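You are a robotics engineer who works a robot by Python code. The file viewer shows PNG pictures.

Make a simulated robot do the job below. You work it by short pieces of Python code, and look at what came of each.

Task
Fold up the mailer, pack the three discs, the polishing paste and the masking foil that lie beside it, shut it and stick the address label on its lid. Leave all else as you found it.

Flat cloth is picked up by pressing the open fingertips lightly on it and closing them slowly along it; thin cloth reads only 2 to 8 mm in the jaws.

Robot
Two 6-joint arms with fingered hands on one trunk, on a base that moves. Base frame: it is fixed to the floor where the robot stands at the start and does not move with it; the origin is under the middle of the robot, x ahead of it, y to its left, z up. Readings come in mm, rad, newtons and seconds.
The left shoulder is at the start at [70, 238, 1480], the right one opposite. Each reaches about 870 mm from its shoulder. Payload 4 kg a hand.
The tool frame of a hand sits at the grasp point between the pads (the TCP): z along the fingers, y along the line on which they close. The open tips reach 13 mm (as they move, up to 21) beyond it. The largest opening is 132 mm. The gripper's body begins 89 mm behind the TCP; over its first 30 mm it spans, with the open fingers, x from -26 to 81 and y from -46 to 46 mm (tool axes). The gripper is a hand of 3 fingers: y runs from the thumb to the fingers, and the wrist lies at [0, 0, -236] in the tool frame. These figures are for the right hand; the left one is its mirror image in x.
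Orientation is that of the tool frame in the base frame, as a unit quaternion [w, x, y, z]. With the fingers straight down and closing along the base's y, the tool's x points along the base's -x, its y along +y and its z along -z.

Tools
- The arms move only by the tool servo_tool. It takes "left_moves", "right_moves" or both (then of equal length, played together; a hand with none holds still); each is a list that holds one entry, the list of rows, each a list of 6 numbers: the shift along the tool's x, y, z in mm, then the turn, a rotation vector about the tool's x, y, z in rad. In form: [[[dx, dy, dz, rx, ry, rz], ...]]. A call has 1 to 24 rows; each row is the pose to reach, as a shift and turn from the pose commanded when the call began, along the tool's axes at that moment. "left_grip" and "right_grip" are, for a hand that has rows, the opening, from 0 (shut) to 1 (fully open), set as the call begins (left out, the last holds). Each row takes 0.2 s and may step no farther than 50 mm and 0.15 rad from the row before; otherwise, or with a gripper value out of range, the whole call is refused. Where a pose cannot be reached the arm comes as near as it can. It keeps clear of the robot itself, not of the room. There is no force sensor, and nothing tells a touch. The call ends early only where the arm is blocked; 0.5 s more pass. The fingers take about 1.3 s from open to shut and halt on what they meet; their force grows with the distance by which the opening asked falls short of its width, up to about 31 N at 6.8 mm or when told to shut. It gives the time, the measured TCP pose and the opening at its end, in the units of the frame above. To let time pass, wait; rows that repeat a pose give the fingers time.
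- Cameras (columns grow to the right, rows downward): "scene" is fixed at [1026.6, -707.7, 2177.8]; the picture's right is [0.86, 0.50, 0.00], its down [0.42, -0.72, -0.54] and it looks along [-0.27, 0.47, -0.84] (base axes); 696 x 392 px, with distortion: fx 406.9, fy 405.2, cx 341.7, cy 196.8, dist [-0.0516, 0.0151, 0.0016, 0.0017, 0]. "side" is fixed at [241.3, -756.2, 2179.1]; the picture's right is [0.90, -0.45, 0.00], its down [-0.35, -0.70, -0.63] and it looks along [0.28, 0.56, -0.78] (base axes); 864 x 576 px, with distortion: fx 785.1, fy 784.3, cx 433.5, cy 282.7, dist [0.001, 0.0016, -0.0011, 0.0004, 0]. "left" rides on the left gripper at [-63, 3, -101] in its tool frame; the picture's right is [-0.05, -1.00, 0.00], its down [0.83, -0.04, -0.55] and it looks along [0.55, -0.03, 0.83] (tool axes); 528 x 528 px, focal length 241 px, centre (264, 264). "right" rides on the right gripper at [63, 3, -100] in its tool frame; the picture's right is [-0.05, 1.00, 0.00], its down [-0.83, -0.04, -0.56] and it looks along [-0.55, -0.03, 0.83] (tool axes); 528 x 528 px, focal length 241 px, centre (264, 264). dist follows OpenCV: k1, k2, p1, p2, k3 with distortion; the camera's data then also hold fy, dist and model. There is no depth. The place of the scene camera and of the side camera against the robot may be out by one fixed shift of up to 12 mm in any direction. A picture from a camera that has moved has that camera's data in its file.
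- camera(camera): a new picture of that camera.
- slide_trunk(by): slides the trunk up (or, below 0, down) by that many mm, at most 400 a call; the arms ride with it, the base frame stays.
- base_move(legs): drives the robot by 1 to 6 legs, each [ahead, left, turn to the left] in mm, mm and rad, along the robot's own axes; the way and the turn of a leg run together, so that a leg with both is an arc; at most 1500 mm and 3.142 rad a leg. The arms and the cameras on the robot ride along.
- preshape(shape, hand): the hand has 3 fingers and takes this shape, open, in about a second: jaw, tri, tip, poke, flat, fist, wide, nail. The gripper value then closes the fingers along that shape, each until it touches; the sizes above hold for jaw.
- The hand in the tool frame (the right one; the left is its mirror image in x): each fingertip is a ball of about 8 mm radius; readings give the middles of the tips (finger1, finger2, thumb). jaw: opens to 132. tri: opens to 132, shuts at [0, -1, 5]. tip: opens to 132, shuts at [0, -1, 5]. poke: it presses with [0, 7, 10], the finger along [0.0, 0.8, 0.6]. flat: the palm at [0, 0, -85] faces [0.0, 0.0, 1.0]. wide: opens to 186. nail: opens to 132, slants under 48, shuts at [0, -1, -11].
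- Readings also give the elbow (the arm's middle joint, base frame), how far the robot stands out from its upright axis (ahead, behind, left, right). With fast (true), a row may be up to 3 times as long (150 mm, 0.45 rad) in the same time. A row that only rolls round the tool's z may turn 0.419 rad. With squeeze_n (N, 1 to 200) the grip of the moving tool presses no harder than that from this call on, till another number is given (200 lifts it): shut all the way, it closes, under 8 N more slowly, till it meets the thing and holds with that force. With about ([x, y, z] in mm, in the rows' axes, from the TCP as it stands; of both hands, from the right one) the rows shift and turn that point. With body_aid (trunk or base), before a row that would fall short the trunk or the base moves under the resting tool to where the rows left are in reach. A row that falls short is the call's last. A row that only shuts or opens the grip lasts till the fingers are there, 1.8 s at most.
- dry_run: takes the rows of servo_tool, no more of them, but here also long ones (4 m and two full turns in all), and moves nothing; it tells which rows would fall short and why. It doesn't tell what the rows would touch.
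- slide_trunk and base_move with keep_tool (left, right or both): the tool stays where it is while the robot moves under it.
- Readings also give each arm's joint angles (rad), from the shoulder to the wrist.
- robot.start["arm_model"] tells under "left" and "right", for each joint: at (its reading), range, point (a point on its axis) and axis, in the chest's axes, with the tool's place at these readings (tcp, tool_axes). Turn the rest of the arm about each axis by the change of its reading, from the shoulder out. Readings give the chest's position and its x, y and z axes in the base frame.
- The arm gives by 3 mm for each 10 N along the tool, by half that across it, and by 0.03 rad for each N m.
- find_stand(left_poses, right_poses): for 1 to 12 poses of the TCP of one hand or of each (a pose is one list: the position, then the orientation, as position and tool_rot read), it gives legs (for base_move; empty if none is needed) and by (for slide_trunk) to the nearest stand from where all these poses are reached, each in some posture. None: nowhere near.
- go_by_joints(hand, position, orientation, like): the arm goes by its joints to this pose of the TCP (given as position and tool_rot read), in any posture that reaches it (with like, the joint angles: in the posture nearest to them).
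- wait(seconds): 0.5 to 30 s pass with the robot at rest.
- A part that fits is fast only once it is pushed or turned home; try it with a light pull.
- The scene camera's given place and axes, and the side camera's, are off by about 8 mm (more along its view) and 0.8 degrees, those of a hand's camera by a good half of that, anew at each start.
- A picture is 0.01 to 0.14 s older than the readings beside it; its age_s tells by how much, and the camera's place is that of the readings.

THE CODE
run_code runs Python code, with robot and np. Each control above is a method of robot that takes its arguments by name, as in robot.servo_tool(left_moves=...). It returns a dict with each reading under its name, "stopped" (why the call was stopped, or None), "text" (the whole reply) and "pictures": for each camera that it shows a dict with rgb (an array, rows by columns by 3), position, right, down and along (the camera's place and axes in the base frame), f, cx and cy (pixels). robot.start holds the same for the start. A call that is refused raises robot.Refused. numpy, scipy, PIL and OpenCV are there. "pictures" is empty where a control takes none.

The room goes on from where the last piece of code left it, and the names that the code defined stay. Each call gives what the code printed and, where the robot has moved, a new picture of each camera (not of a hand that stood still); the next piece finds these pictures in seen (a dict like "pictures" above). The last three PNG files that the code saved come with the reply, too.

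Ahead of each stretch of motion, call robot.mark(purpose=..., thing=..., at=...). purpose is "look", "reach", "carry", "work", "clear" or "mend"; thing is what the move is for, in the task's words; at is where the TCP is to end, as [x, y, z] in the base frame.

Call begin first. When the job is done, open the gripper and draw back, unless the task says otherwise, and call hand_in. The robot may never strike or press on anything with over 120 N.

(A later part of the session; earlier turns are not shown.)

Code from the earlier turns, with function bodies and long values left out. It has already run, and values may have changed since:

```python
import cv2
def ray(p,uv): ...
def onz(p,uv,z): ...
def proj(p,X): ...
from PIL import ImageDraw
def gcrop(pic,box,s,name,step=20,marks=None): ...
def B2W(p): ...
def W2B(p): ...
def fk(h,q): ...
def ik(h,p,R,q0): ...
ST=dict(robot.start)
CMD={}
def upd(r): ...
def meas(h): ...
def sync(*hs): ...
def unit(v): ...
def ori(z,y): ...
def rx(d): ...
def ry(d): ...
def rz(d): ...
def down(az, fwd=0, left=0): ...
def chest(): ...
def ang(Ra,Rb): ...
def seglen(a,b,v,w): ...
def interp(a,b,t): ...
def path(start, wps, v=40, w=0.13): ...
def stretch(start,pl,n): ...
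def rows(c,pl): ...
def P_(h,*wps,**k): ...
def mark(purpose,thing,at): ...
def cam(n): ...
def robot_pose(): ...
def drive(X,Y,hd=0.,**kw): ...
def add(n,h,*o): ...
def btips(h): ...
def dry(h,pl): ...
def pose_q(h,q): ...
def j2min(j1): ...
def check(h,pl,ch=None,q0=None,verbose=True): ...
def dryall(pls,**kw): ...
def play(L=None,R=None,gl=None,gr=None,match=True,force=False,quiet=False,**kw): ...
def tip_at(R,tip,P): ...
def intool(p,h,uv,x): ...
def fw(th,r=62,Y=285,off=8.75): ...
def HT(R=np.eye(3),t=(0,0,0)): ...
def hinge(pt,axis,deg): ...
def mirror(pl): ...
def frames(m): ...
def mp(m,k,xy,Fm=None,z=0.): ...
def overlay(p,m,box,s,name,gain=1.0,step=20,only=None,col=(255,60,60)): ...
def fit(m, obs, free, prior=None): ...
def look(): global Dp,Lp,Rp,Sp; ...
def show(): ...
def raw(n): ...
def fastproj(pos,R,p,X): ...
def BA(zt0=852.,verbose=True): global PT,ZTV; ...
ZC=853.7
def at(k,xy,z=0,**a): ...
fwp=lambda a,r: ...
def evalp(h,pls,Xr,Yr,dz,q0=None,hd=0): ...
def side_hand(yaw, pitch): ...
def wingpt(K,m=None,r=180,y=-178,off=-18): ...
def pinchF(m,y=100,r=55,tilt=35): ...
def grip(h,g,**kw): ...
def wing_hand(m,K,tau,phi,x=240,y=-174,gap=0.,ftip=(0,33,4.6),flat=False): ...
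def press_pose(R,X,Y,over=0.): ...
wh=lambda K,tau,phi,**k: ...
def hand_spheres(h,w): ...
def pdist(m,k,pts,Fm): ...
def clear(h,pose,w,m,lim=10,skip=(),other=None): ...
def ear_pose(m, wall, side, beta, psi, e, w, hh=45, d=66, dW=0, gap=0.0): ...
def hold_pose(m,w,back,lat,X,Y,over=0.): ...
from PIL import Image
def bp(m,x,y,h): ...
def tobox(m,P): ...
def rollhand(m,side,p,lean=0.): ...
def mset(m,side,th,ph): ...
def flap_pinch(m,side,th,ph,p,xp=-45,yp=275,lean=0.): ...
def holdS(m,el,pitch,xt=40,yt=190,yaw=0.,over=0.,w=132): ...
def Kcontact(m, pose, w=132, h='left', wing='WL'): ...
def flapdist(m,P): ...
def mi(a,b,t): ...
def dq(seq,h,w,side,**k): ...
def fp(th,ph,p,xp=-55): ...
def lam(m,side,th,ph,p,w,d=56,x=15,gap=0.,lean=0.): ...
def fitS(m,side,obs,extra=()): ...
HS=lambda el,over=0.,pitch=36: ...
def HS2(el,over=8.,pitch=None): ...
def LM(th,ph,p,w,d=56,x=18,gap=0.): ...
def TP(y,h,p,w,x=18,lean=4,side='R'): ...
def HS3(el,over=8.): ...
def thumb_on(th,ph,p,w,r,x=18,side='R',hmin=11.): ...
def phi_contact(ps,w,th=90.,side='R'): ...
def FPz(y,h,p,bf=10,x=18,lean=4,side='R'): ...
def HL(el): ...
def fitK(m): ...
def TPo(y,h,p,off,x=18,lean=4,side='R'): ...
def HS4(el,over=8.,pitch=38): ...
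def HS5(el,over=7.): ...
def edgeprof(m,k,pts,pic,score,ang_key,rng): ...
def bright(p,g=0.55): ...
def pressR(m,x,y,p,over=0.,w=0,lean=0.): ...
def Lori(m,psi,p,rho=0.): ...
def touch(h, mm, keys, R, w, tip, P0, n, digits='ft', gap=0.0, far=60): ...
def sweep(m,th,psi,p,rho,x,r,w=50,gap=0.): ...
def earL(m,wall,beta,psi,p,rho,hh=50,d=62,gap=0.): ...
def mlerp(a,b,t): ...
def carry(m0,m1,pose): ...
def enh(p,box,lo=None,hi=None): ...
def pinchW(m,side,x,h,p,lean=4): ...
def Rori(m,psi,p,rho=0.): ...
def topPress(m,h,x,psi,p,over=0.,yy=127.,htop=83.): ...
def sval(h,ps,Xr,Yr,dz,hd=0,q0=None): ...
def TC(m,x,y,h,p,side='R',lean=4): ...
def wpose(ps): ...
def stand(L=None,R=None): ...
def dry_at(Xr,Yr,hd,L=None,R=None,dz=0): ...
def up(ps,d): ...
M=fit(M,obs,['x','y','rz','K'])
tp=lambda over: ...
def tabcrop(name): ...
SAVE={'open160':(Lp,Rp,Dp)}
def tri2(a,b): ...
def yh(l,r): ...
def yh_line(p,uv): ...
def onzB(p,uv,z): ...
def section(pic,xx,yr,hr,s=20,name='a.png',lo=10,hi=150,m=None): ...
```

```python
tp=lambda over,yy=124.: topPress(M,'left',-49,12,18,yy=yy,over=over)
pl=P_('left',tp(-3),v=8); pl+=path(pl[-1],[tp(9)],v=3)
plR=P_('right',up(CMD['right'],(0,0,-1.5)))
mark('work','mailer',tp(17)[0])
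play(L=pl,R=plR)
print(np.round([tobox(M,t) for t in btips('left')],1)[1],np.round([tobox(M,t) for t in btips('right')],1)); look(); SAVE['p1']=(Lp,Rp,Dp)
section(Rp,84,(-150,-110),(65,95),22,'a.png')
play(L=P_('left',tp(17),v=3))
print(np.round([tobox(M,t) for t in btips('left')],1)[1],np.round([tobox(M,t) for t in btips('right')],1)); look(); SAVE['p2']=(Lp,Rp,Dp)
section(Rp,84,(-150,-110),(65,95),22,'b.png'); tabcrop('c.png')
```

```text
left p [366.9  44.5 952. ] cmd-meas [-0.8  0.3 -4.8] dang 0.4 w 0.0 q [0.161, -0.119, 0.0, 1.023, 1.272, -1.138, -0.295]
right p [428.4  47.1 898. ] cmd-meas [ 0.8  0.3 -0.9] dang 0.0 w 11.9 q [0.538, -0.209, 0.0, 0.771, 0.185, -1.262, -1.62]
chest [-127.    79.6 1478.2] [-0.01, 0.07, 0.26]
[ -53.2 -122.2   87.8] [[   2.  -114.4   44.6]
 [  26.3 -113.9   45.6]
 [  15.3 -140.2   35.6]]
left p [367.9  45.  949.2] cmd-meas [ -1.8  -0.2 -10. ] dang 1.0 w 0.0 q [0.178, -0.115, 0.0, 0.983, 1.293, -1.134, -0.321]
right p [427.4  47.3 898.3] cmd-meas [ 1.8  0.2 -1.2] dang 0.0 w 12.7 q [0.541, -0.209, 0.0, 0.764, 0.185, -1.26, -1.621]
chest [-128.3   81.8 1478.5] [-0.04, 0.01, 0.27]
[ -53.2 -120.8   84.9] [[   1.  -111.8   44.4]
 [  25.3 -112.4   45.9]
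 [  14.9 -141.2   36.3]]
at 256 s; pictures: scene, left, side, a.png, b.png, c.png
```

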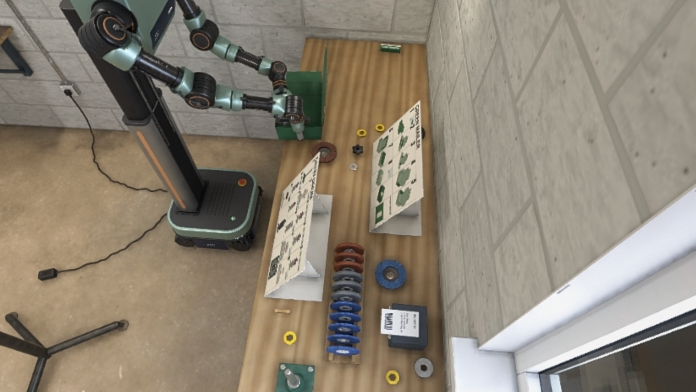

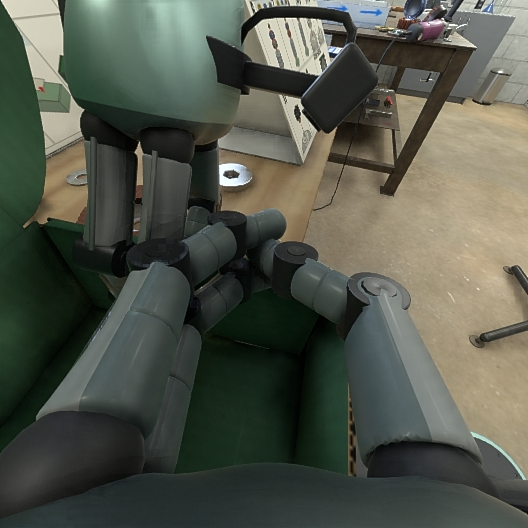

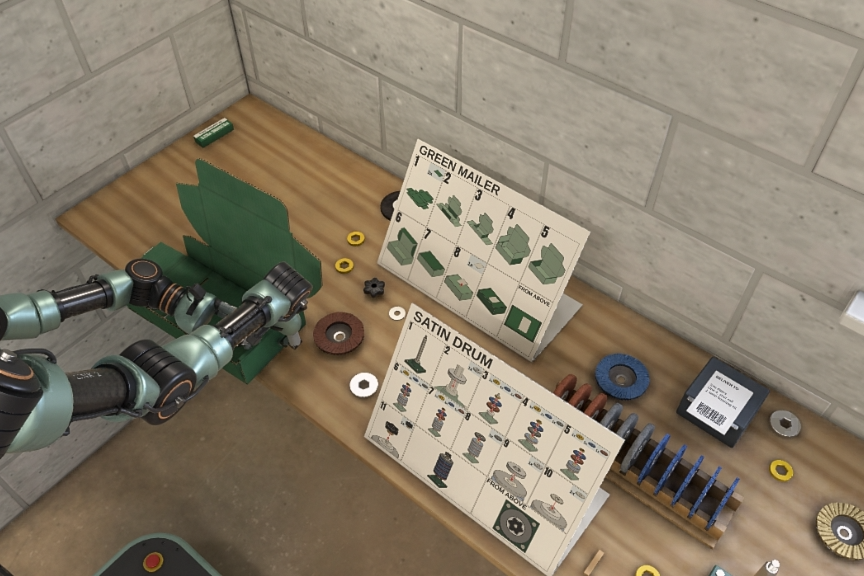

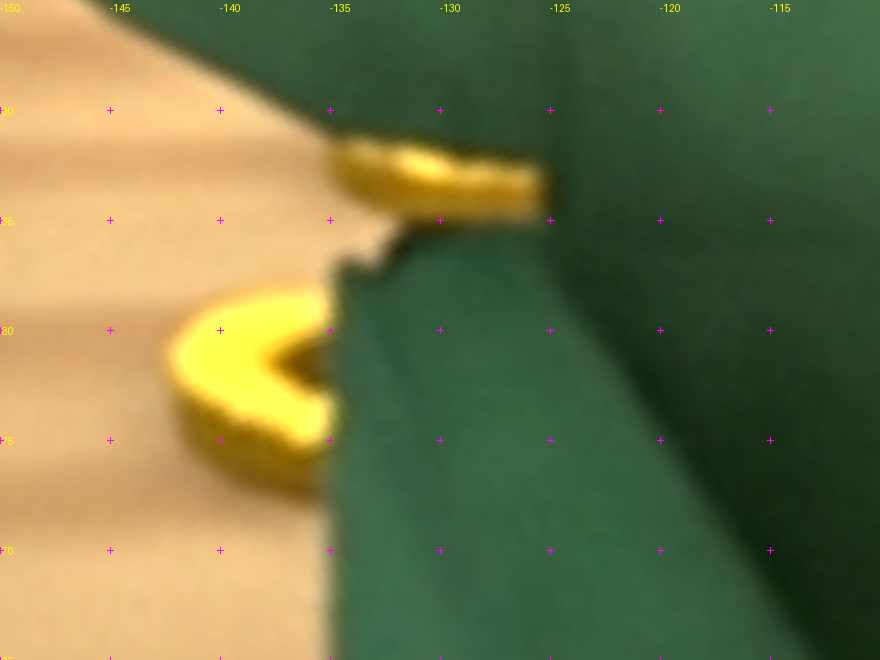

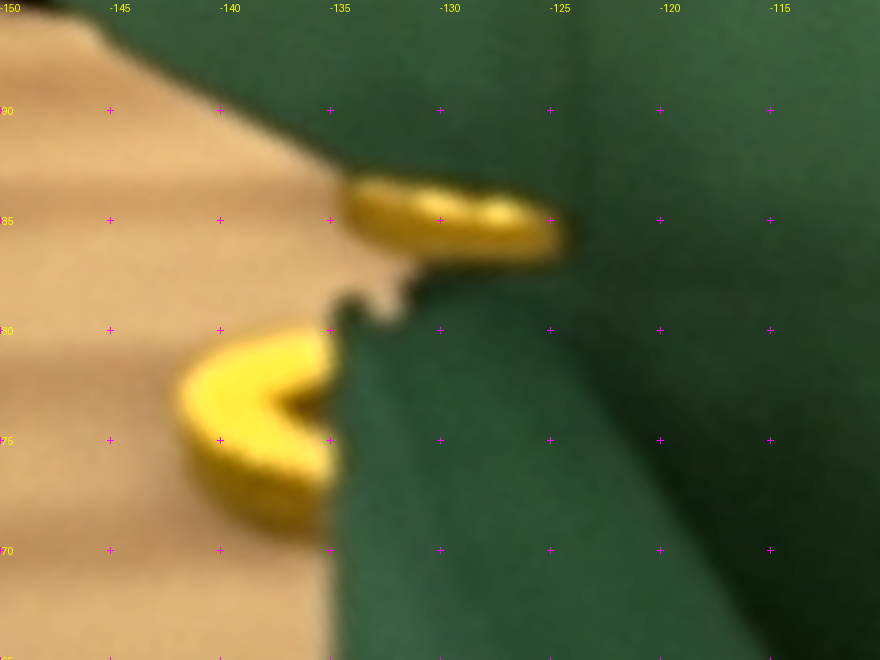

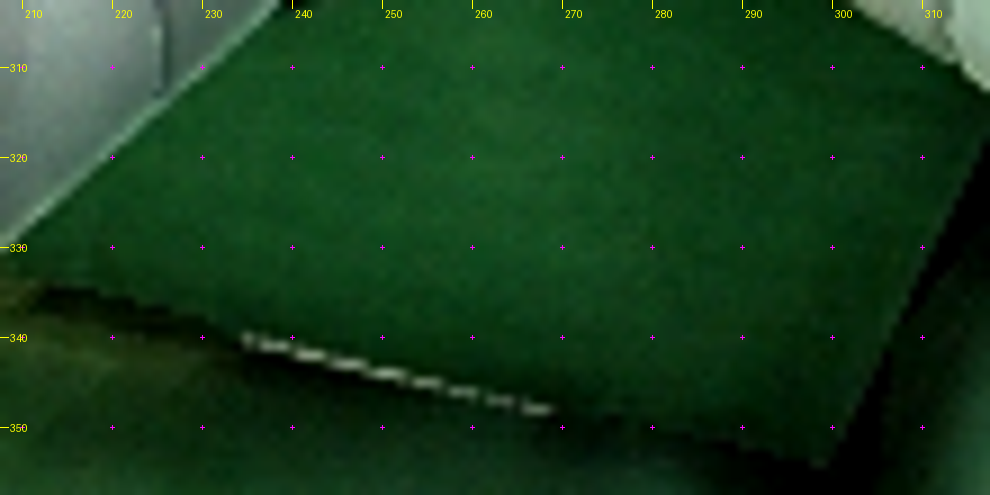

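```python
def Lat(m,x,y,h,psi,p,rho): return bp(m,x,y,h),Lori(m,psi,p,rho)
LV=Lat(M,5,-58,40,0,15,90)
pl=P_('left',tp(-4),v=6); pl+=path(pl[-1],[Lat(M,-35,-70,108,8,17,25),Lat(M,-5,-45,75,2,15,65),LV],v=30,w=0.14)
print([clear('left',ps,0,M,8,other=('right',CMD['right'],12)) for ps in pl[4:]])
mark('look','mailer',LV[0])
play(L=pl)
print(np.round([tobox(M,t) for t in btips('right')],1),ST['right_fingertips'])
look(); SAVE['low1']=(Lp,Rp,Dp)
gcrop(bright(Lp),(0,0,528,528),1.8,'a.png',step=40)
def tabview(name,x=-47,s=12):
    uv=proj(Lp,B2W(bp(M,x,-123,3)))[0].astype(int); b=(uv[0]-40,uv[1]-45,uv[0]+40,uv[1]+45); gcrop(enh(Lp,b,5,70),b,s,name,step=10)
tabview('b.png')
```

```text
[['other:fmid-fprox 10'], ['other:fdist-fprox 16'], [], [], [], [], [], [], [], [], [], [], [], ['base:tprox 4', 'bench:tprox 7']]
left n 18 ikerr 38.7 margin 0.15 self 0.03 |j6|>1.13 jump 0.28 armYmax 413 armZmin 942 q [0.62, 0.02, 0.0, 0.19, 1.42, -1.21, -2.3]
Traceback (most recent call last):
  File "code172", line 6, in <module>
    play(L=pl)
    ~~~~^^^^^^
  File "code16", line 22, in play
    if not force and (e>4 or ym>728): check(h,pls[h]); raise Exception('plan not ok')
                                                       ^^^^^^^^^^^^^^^^^^^^^^^^^^^^^^
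Exception: plan not ok
at 256 s; pictures: none, as the robot has not moved
```

```python
res=[]
cpx,cpy=chest()[0][:2]
for rho in (60,90,110):
 for psi in (10,20,30,40):
  for p in (18,25,32):
   for x in (0,15,30,45):
    for y in (-75,-50):
     for h in (25,35,45):
        ps=Lat(M,x,y,h,psi,p,rho); wr=ps[0]-236*ps[1][:,2]
        if np.linalg.norm(wr-np.array([cpx+66,cpy+238,1479]))>628: continue
        c=ps[0]+ps[1]@np.array([-63,3,-101.]); ax=ps[1]@np.array([.55,-.03,.83]); cb=tobox(M,c)
        best=None
        for tx in (-47,47):
            d=bp(M,tx,-123,0)-c; dist=np.linalg.norm(d); off=np.degrees(np.arccos(d@ax/dist))
            dl=ps[1].T@d; vv=np.degrees(np.arctan2(dl[0],dl[2]))
            el=np.degrees(np.arctan2(cb[2],cb[1]+123))
            if off<42 and vv<20: 
                sc=np.cos(np.radians(el))/dist*241
                if best is None or sc>best[0]: best=(round(sc,2),tx,round(el),round(off))
        if best: res.append((best,(x,y,h,psi,p,rho)))
res.sort(reverse=True); n=0
for b,a in res:
    ps=Lat(M,*a); c=clear('left',ps,0,M,5,other=('right',CMD['right'],12))
    if c: continue
    e,s_,mg,q=sval('left',ps,cpx,cpy,0)
    if e<1 and s_>0 and q[3]>0.3: print(b,a,round(s_,2),np.round(q,2)); n+=1
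    if n>5: break
```

```text
(np.float64(1.26), 47, 30, 27) (45, -50, 25, 40, 32, 110) 0.06 [ 0.3 -0.1  0.   0.8  1.2 -0.6 -2. ]
(np.float64(1.24), 47, 26, 24) (45, -50, 25, 30, 32, 110) 0.12 [ 0.4 -0.1  0.   0.6  1.3 -0.8 -2.2]
(np.float64(1.18), 47, 34, 28) (45, -50, 35, 40, 32, 110) 0.06 [ 0.2 -0.1  0.   0.9  1.1 -0.6 -1.9]
(np.float64(1.18), 47, 30, 24) (45, -50, 35, 30, 32, 110) 0.11 [ 0.3 -0.1  0.   0.7  1.2 -0.8 -2.1]
(np.float64(1.17), 47, 29, 26) (45, -50, 45, 30, 25, 110) 0.14 [ 0.4 -0.   0.   0.7  1.4 -0.8 -2.3]
(np.float64(1.15), 47, 35, 25) (45, -50, 25, 30, 32, 90) 0.12 [ 0.4 -0.1  0.   0.6  1.3 -0.8 -1.8]
at 256 s; pictures: none, as the robot has not moved
```

```python
LV=Lat(M,45,-50,26,30,32,110)
pl=P_('left',tp(-4),v=6); n0=len(pl); pl+=path(pl[-1],[Lat(M,-30,-72,108,15,21,25),Lat(M,25,-50,80,24,27,75),Lat(M,43,-50,45,29,31,104),LV],v=30,w=0.14)
print([clear('left',ps,0,M,8,other=('right',CMD['right'],12)) for ps in pl[n0:]])
mark('look','mailer',LV[0])
play(L=pl)
print(np.round([tobox(M,t) for t in btips('right')],1),ST['right_fingertips'])
look(); SAVE['low1']=(Lp,Rp,Dp)
gcrop(bright(Lp),(0,0,528,528),1.8,'a.png',step=40)
def tabview(name,x=47,s=10):
    uv=proj(Lp,B2W(bp(M,x,-123,3)))[0].astype(int); b=(uv[0]-50,uv[1]-55,uv[0]+50,uv[1]+55); gcrop(enh(Lp,b,5,70),b,s,name,step=10)
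tabview('b.png')
```

```text
[['other:fmid-fprox 9'], ['other:fdist-fprox 14'], ['other:ftip-fprox 17'], [], [], ['other:ftip-fprox 16'], ['other:ftip-fprox 16'], [], [], [], [], [], [], [], ['base:tmid 7']]
left p [453.1 124.6 880.3] cmd-meas [-0.5  2.2 -1.4] dang 0.3 w 0.0 q [0.344, -0.052, 0.0, 0.714, 1.206, -0.787, -2.117]
right p [428.2  47.4 897.7] cmd-meas [ 1.  -0.  -0.6] dang 0.2 w 10.8 q [0.532, -0.211, 0.0, 0.782, 0.183, -1.267, -1.62]
chest [-124.9   79.1 1478.8] [-0.02, 0.17, 0.26]
[[   1.8 -111.7   43.9]
 [  24.9 -112.    44.7]
 [  14.8 -139.1   36.2]] [[12.2, 14.5, 5.7], [-10.9, 13.7, 5.9], [0.1, -14.3, 3.8]]
at 261 s; pictures: scene, left, side, a.png, b.png
```

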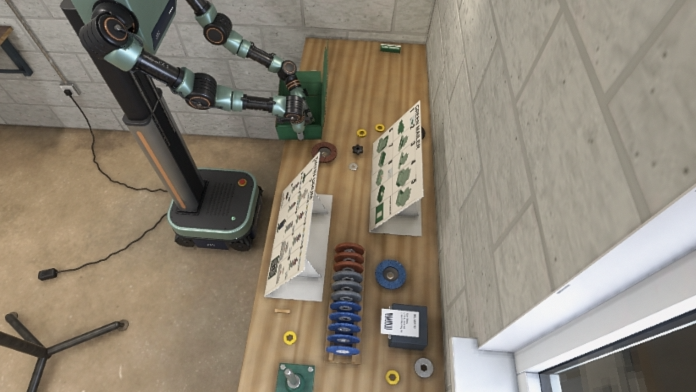

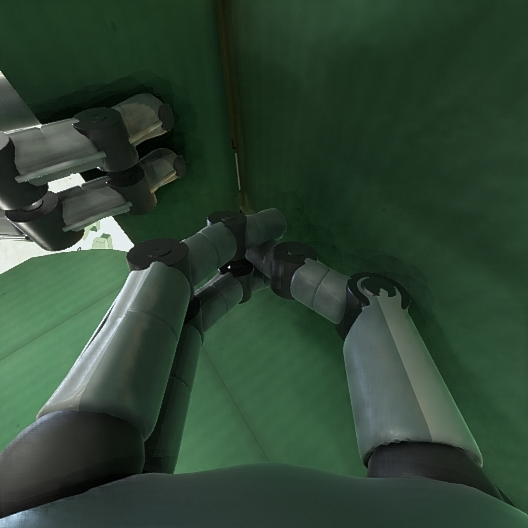

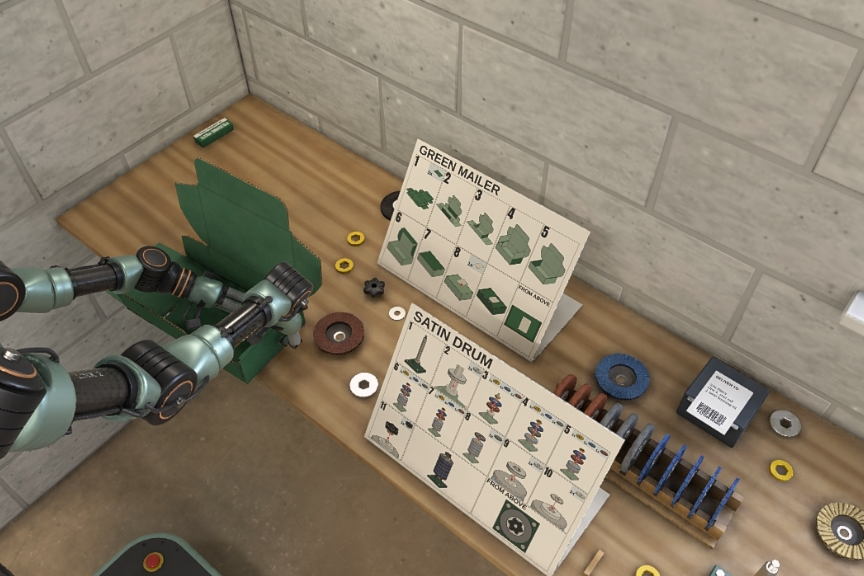

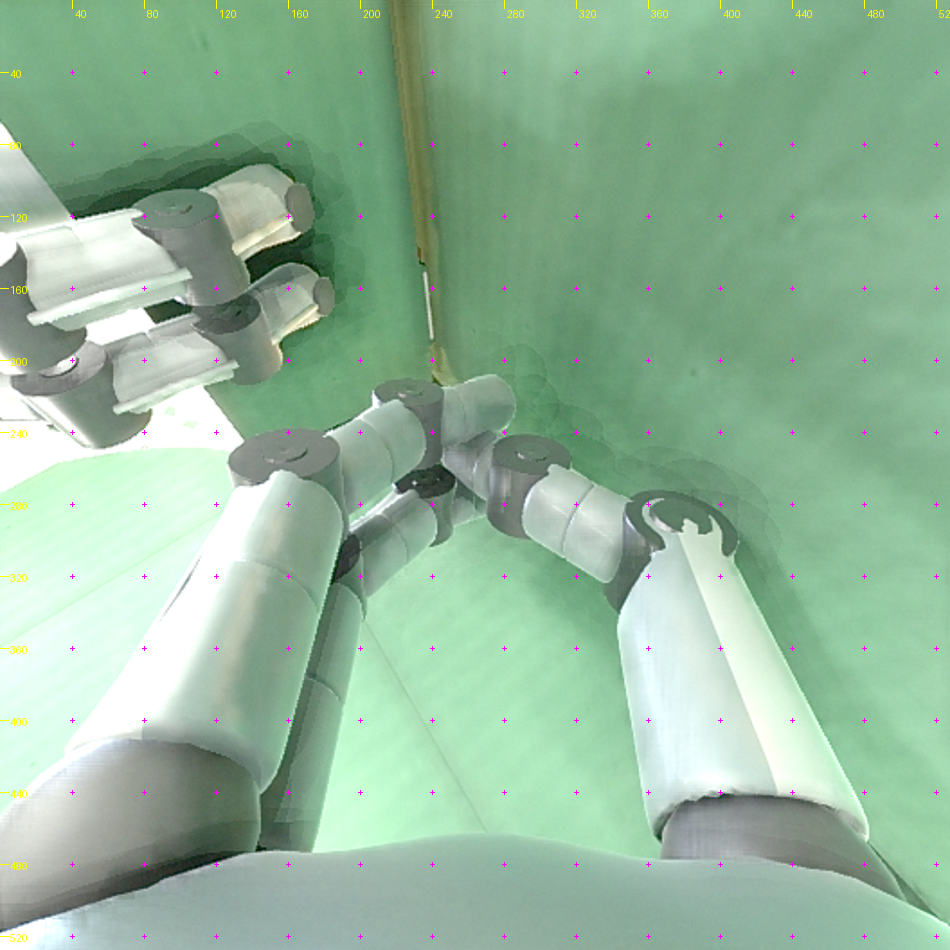

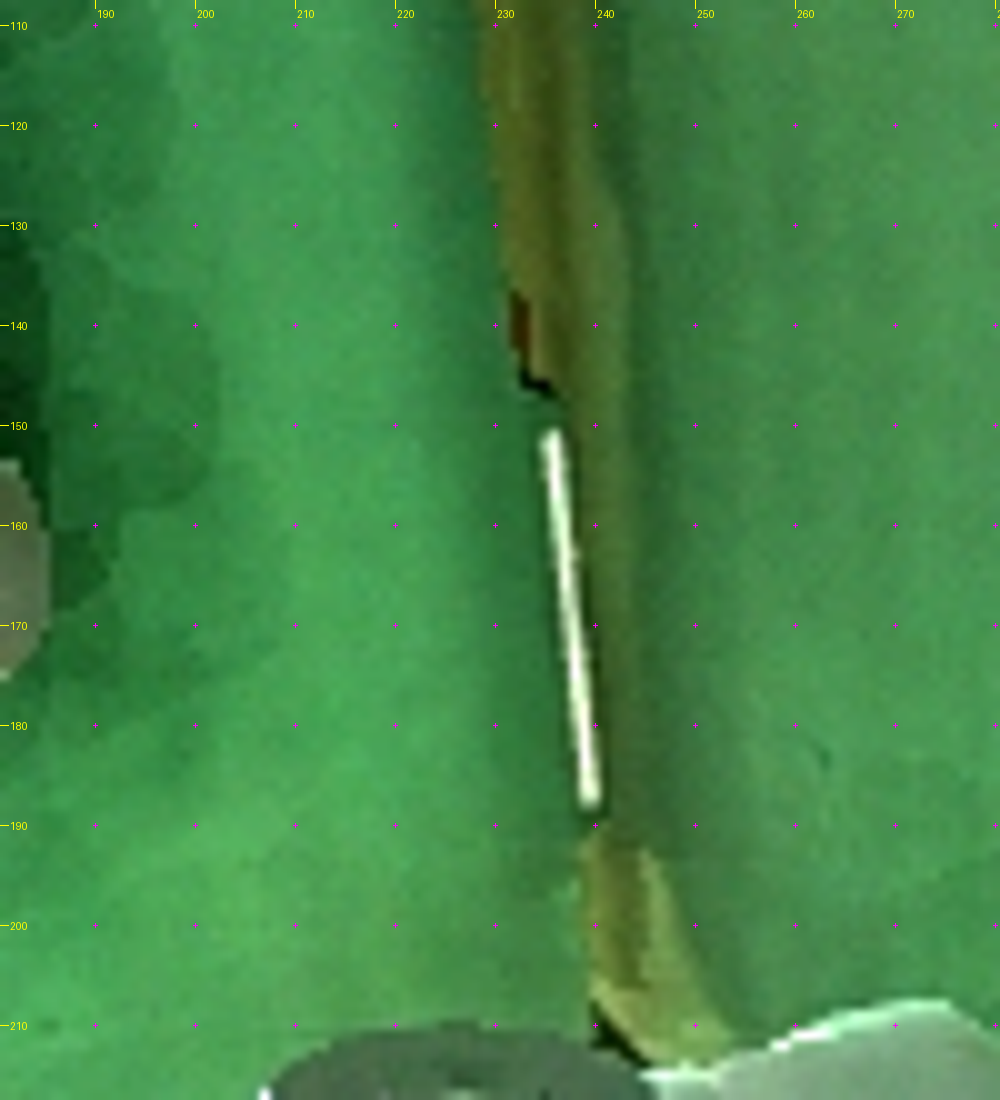

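```python
def tabview(name,x=47,s=14,pic=None):
    pic=pic or Lp; uv=proj(pic,B2W(bp(M,x,-123,3)))[0].astype(int); b=(uv[0]-25,uv[1]-42,uv[0]+25,uv[1]+36); gcrop(enh(pic,b,5,70),b,s,name,step=10)
mark('mend','mailer',CMD['right'][0])
r=upd(robot.servo_tool(right_moves=[[[0,0,0,0,0,0]]*3],right_grip=0,squeeze_n=10)); show()
print(np.round([tobox(M,t) for t in btips('right')],1),ST['right_fingertips'])
look(); SAVE['low2']=(Lp,Rp,Dp); tabview('a.png',pic=SAVE['low1'][0]); tabview('b.png')
section(Rp,84,(-150,-110),(65,95),22,'c.png')
print(tobox(M,W2B(Lp['position'])),np.round(proj(Lp,B2W(np.array([bp(M,47,-124,1),bp(M,47,-124,3),bp(M,47,-126,1)]))),1))
```

```text
left p [451.3 124.2 880.1] cmd-meas [ 1.3  2.6 -1.2] dang 0.4 w 0.0 q [0.344, -0.052, 0.0, 0.714, 1.204, -0.785, -2.112]
right p [428.4  45.7 897.5] cmd-meas [ 0.8  1.7 -0.4] dang 0.1 w 9.3 q [0.534, -0.211, 0.0, 0.778, 0.183, -1.265, -1.62]
chest [-125.1   78.8 1478.8] [-0.01, 0.16, 0.26]
[[   2.2 -116.5   44. ]
 [  26.6 -117.1   43.7]
 [  14.5 -138.5   37. ]] [[11.9, 11.8, 4.3], [-12.4, 10.3, 5.5], [0.4, -11.7, 3.7]]
[-53.4   0.4  67.3] [[232.1 160.8]
 [229.5 162. ]
 [230.5 159.3]]
at 262 s; pictures: scene, side, a.png, b.png, c.png
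```

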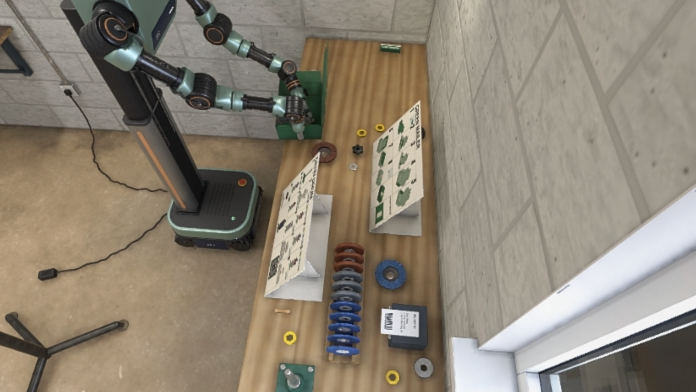

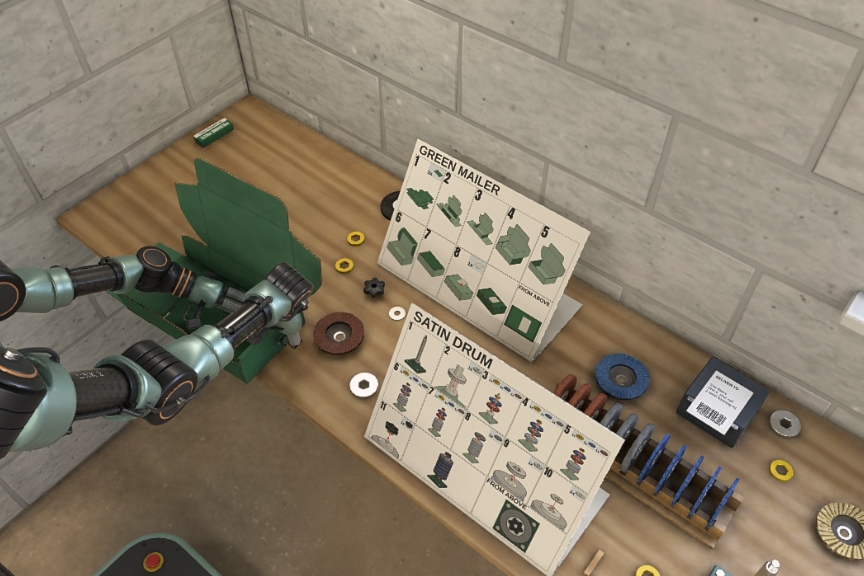

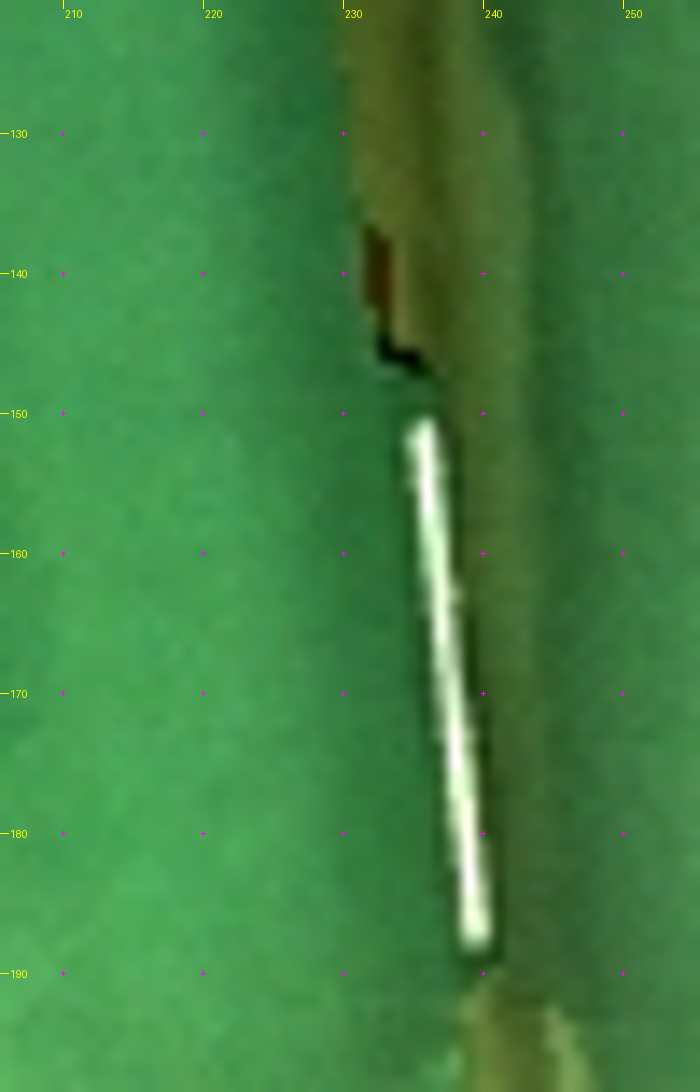

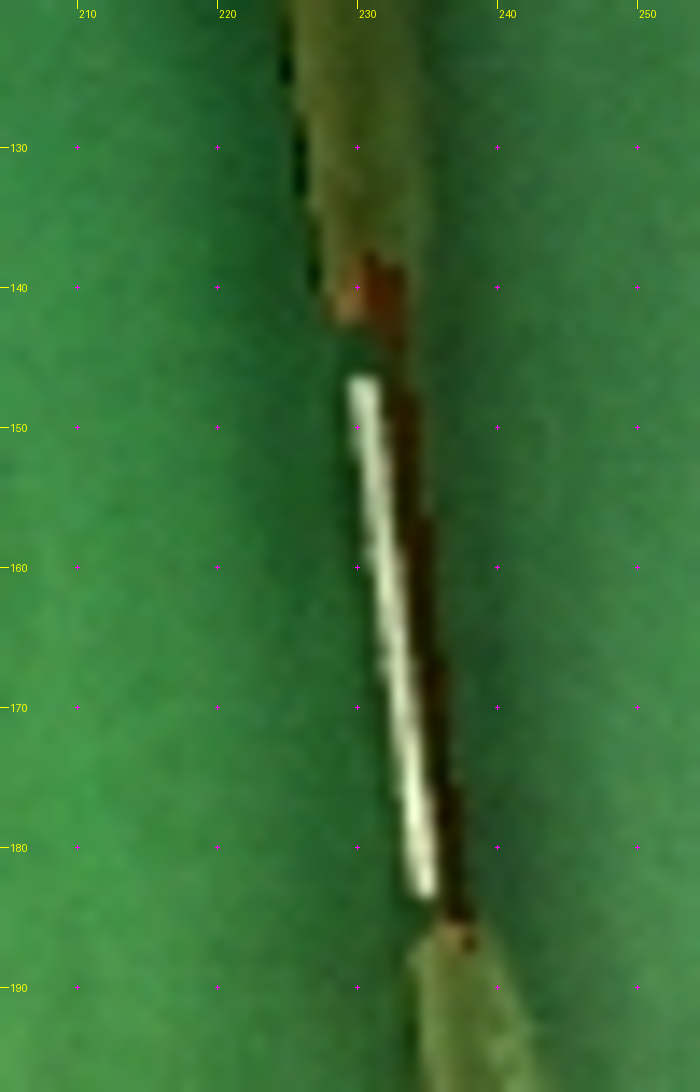

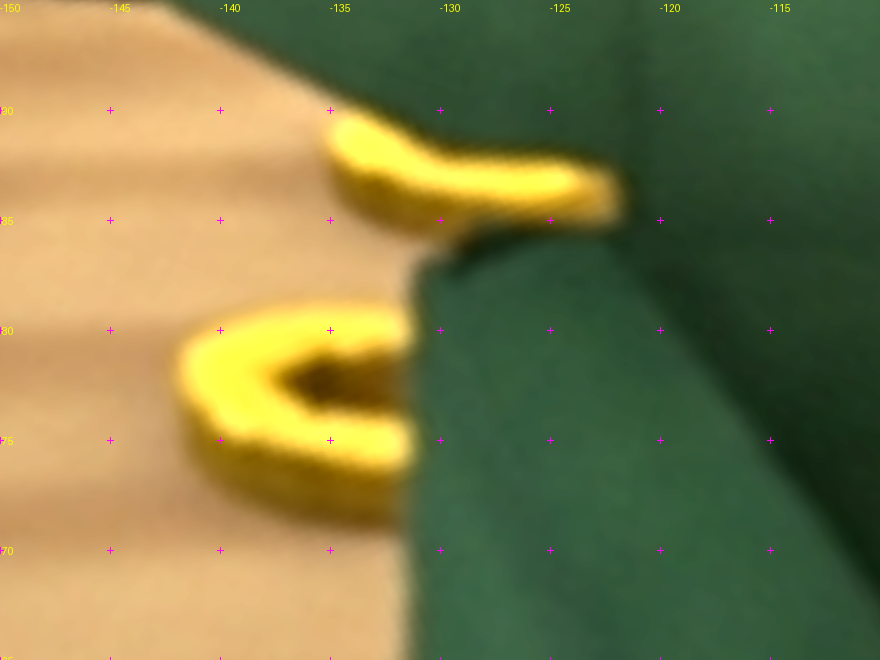

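```python
overlay(Dp,dict(M,spR=65,IR=115),(90,150,330,390),4.2,'a.png',gain=1.6)
def FB(y,h,p,w,x=15,lean=1):   # right hand by its finger balls
    R=rollhand(M,'R',p,lean); return tip_at(R,(0,w/2+8.5,5.3),bp(M,x,y,h)),R
def TB(y,h,p,w,x=15,lean=1):   # right hand by its thumb ball
    R=rollhand(M,'R',p,lean); return tip_at(R,(0,-(w/2+8.5),3.8),bp(M,x,y,h)),R
keysR=[CMD['right'],TB(-142.5,73,53,20),FB(-122,84,52,8),FB(-150,70,52,8),TB(-142,28,73,8)]
ANC=Lat(M,40,-32,12,30,38,100)
print(clear('left',ANC,0,M,12))
for Xr,Yr in ((-128,80),(-90,100),(-70,115),(-50,120)):
    print(Xr,Yr,[np.round([v for v in sval('right',k,Xr,Yr,0)[:2]]+[sval('right',k,Xr,Yr,0)[3][3]],2).tolist() for k in keysR],[np.round(sval('left',k,Xr,Yr,0)[:2],2).tolist() for k in (CMD['left'],ANC)])
```

```text
['base:tmid -5', 'bench:tmid -3']
-128 80 [[0.0, 0.02, 0.7], [0.0, 0.12, 0.76], [0.0, 0.15, 0.7], [0.0, 0.21, 0.58], [0.0, 0.03, 0.56]] [[0.0, 0.12], [0.0, 0.13]]
-90 100 [[0.0, -0.03, 1.01], [0.0, 0.1, 1.05], [0.0, 0.12, 1.0], [0.0, 0.18, 0.92], [0.0, -0.03, 0.94]] [[0.0, 0.06], [0.0, 0.07]]
-70 115 [[0.0, -0.03, 1.14], [0.0, 0.1, 1.16], [0.0, 0.12, 1.12], [0.0, 0.19, 1.05], [0.0, -0.04, 1.08]] [[0.0, 0.03], [0.0, 0.04]]
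-50 120 [[0.0, -0.03, 1.24], [0.0, 0.11, 1.26], [0.0, 0.13, 1.23], [0.0, 0.19, 1.15], [0.0, -0.05, 1.19]] [[0.0, 0.02], [0.0, 0.03]]
at 262 s; pictures: a.png
```

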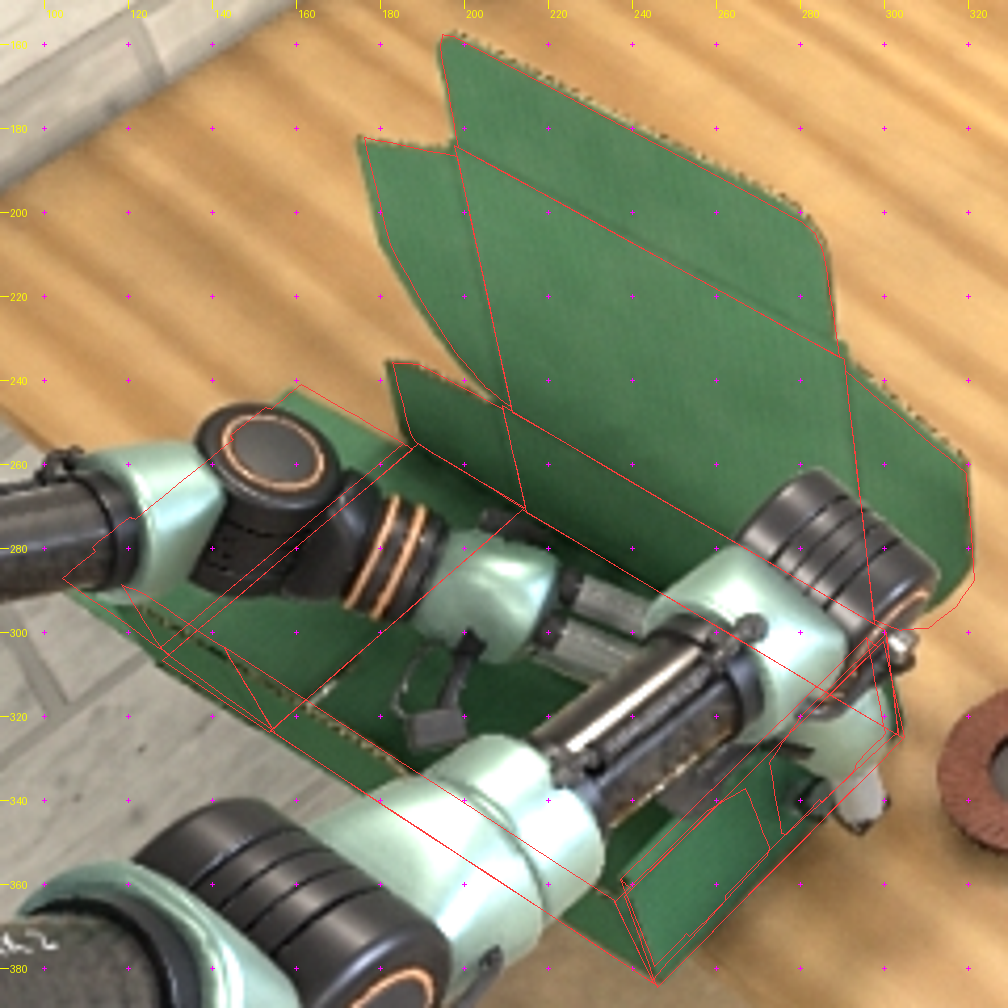

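```python
M.update(y=M['y']+1.0,rz=4.9,K=85.7,spR=65,IR=115)
def lowest(h,ps,w):
    Sx,N=hand_spheres(h,w); z=(Sx[:,:3]@ps[1].T+ps[0])[:,2]-Sx[:,3]; return z.min(),N[z.argmin()]
A0=Lat(M,44,-38,20,30,35,106); zl,who=lowest('left',A0,0); print(zl-ZC,who)
ANC=up(A0,(0,0,ZC-zl-5))
plL=P_('left',up(ANC,(0,0,9)),v=10); plL+=path(plL[-1],[ANC],v=4)
print(clear('left',ANC,0,M,10))
mark('mend','mailer',ANC[0])
play(L=plL)
pl=P_('right',TB(-142,40,68,20,lean=3),TB(-142,52,64,20,lean=2),TB(-142,64,58,20),TB(-142,72,53,20),v=5,w=0.05)
mark('mend','mailer',pl[-1][0])
play(R=pl,gr=20/132,squeeze_n=10)
print(np.round([tobox(M,t) for t in btips('right')],1),ST['right_fingertips'],np.round([tobox(M,t) for t in btips('left')],1))
look(); SAVE['t1']=(Lp,Rp,Dp)
section(Rp,84,(-160,-105),(55,100),17,'a.png')
gcrop(bright(Lp),(0,0,528,528),1.8,'b.png',step=40)
overlay(Dp,M,(90,150,330,390),4.2,'c.png',gain=1.6)
```

```text
2.8178966525634905 tmid
['base:tmid -5', 'bench:tmid -3']
left p [451.6 139.4 867.5] cmd-meas [-0.8  0.5 -2.4] dang 0.9 w 0.0 q [0.367, -0.04, 0.0, 0.677, 1.145, -0.771, -2.0]
right p [428.1  46.  897.6] cmd-meas [ 1.1  1.4 -0.5] dang 0.2 w 9.3 q [0.539, -0.211, 0.0, 0.766, 0.185, -1.257, -1.62]
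chest [-126.5   81.  1479.2] [0.0, 0.07, 0.27]
left p [451.6 139.8 867. ] cmd-meas [-0.8  0.  -1.9] dang 1.1 w 0.0 q [0.368, -0.04, 0.0, 0.674, 1.141, -0.77, -2.0]
right p [429.2  44.  938.7] cmd-meas [0.5 2.1 0.4] dang 0.2 w 21.2 q [0.553, -0.103, 0.0, 0.801, 0.571, -1.386, -1.709]
chest [-127.    80.9 1479.1] [0.01, 0.06, 0.26]
[[   2.1 -113.9   91.6]
 [  26.5 -114.8   93.1]
 [  14.7 -145.7   69.8]] [[12.3, 17.6, 5.8], [-12.2, 17.8, 4.5], [-0.3, -20.9, 4.3]] [[ 35.8 -45.9  11.2]
 [ 57.1 -35.1  13.3]
 [ 44.8 -40.2  14.8]]
at 268 s; pictures: scene, right, left, side, a.png, b.png, c.png
```

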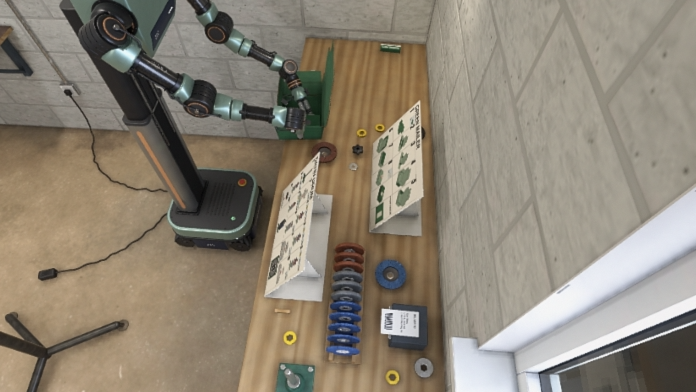

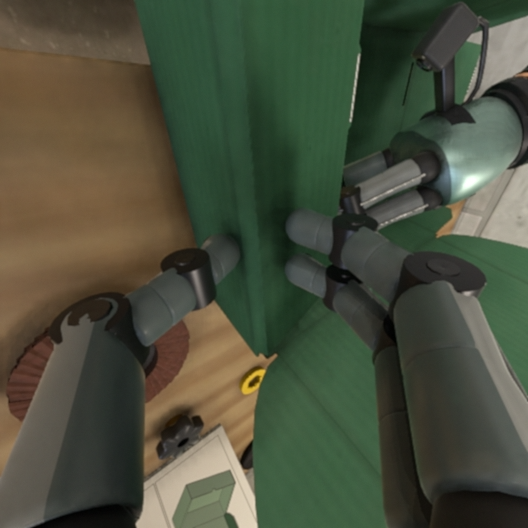

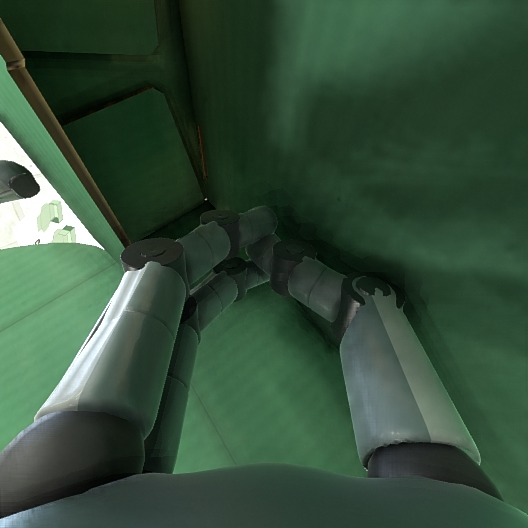

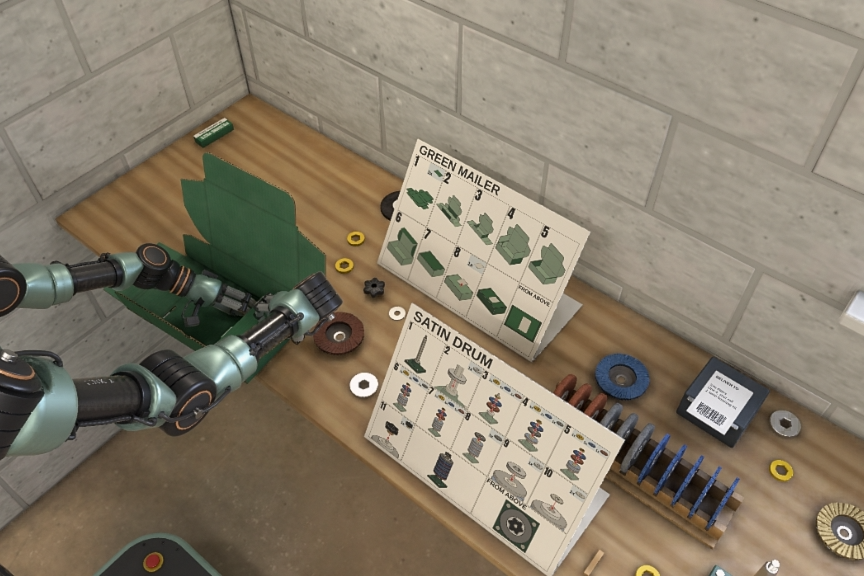

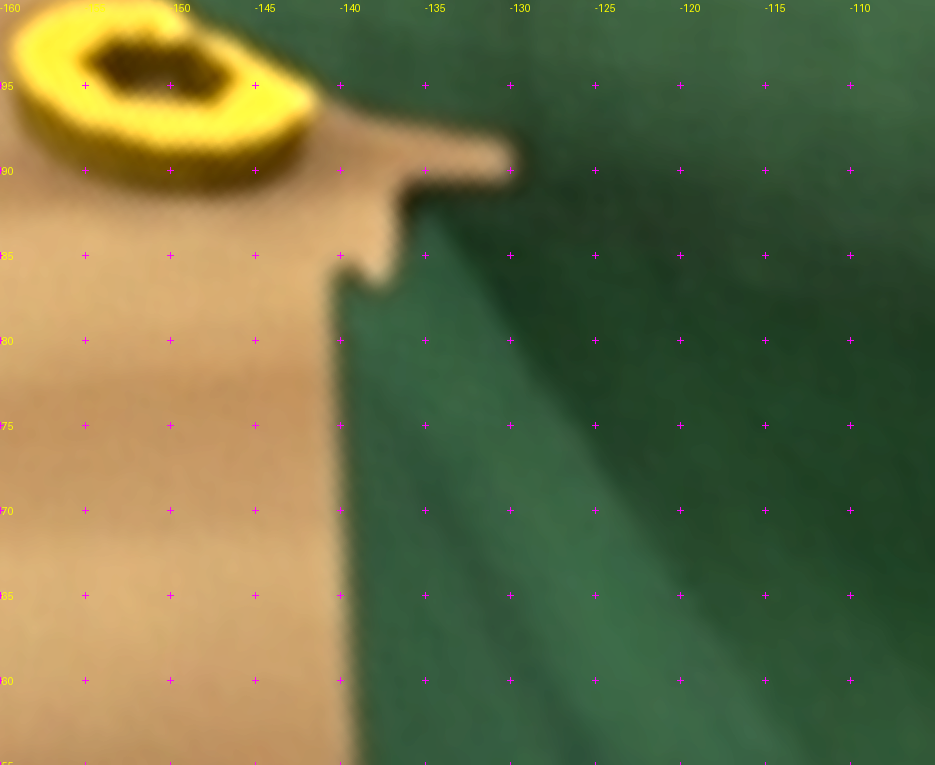

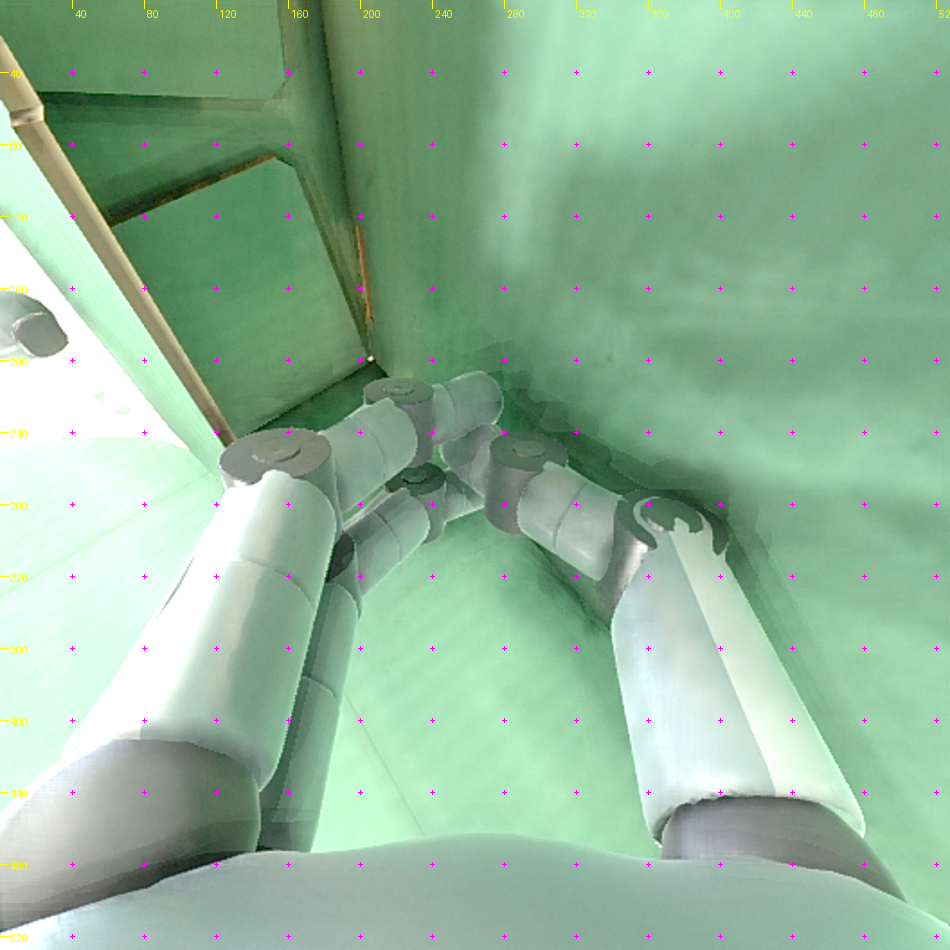

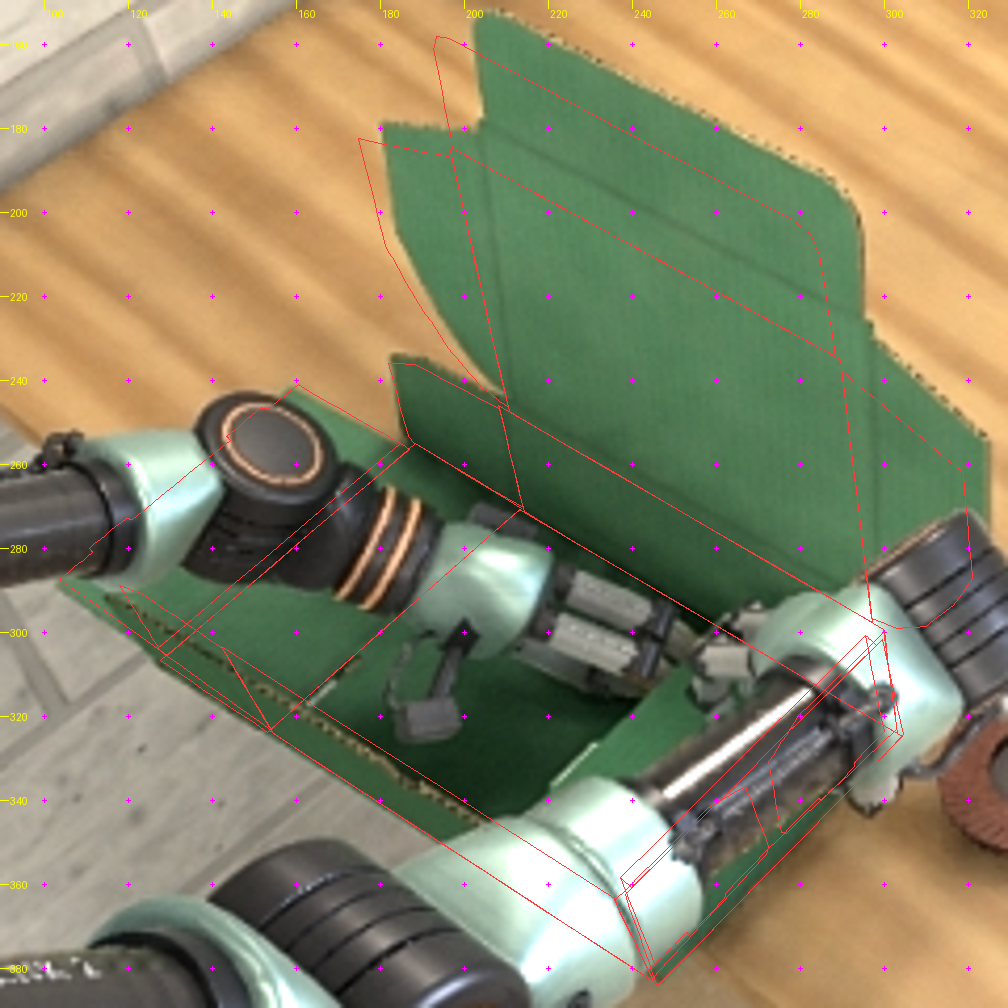

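```python
m=dict(M,K=81.5,SR=87,spR=45,IR=52)
obs=[(Dp,'IL',(83,293.5),(159,241.5)),(Dp,'base',(-89.5,-133.5),(245.5,383)),(Dp,'eKL',(149,214),(182.8,234)),(Dp,'WL',(312,191),(180.3,178.8)),(Dp,'tuck',(342,119.5),(204.5,180.5)),(Dp,'WR',(312,-191),(324.8,253))]
m=fit(m,obs,['x','y','rz','K'])
rgb=Dp['rgb'].astype(float); rng=np.arange(78,92,1.0)
print(np.round(edgeprof(m,'F',[(-165.5,y) for y in np.linspace(30,120,40)],Dp,rgb[...,0],'F',rng)))
obs=[(Rp,'IR',(-60,-295.5),(359,52)),(Rp,'IR',(-35,-295.5),(351,122)),(Dp,'IR',(-60,-295.5),(221,336)),(Dp,'IR',(-35,-295.5),(231.5,326.5)),(Rp,'SR',(89.5,-210.5),(256,356.5))]
m=fit(m,obs,['SR','spR','IR']); M=m
overlay(Rp,M,(100,0,420,400),2.6,'a.png',gain=1.8,step=40,only=['SR','spR','IR','eKR','eFR'])
overlay(Lp,M,(0,0,300,300),3.2,'b.png',gain=2.5,step=40,only=['base','SR','IR','eKR','eFR'])
print(np.round(tobox(M,mp(M,'IR',(15,-217.5))),1),np.round(tobox(M,mp(M,'eKR',(160,-191))),1))
```

```text
{'x': 404.3, 'y': 176.5, 'rz': 5.4, 'K': 80.7} res [-0.2 -0.5  0.9  0.5 -0.5  0.4  0.2 -1.2 -0.4 -1.6  0.1  1.9]
[38. 40. 44. 49. 55. 55. 44. 36. 35. 34. 34. 35. 36. 36.]
{'SR': 84.3, 'spR': 8.8, 'IR': 96.3} res [ 0.4  5.8  0.1 -1.7  2.1  0.3  0.4  1.3 -0.7 -2.9]
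[  15.  -139.9   84.6] [  39.2 -129.3   80.5]
at 268 s; pictures: a.png, b.png
```

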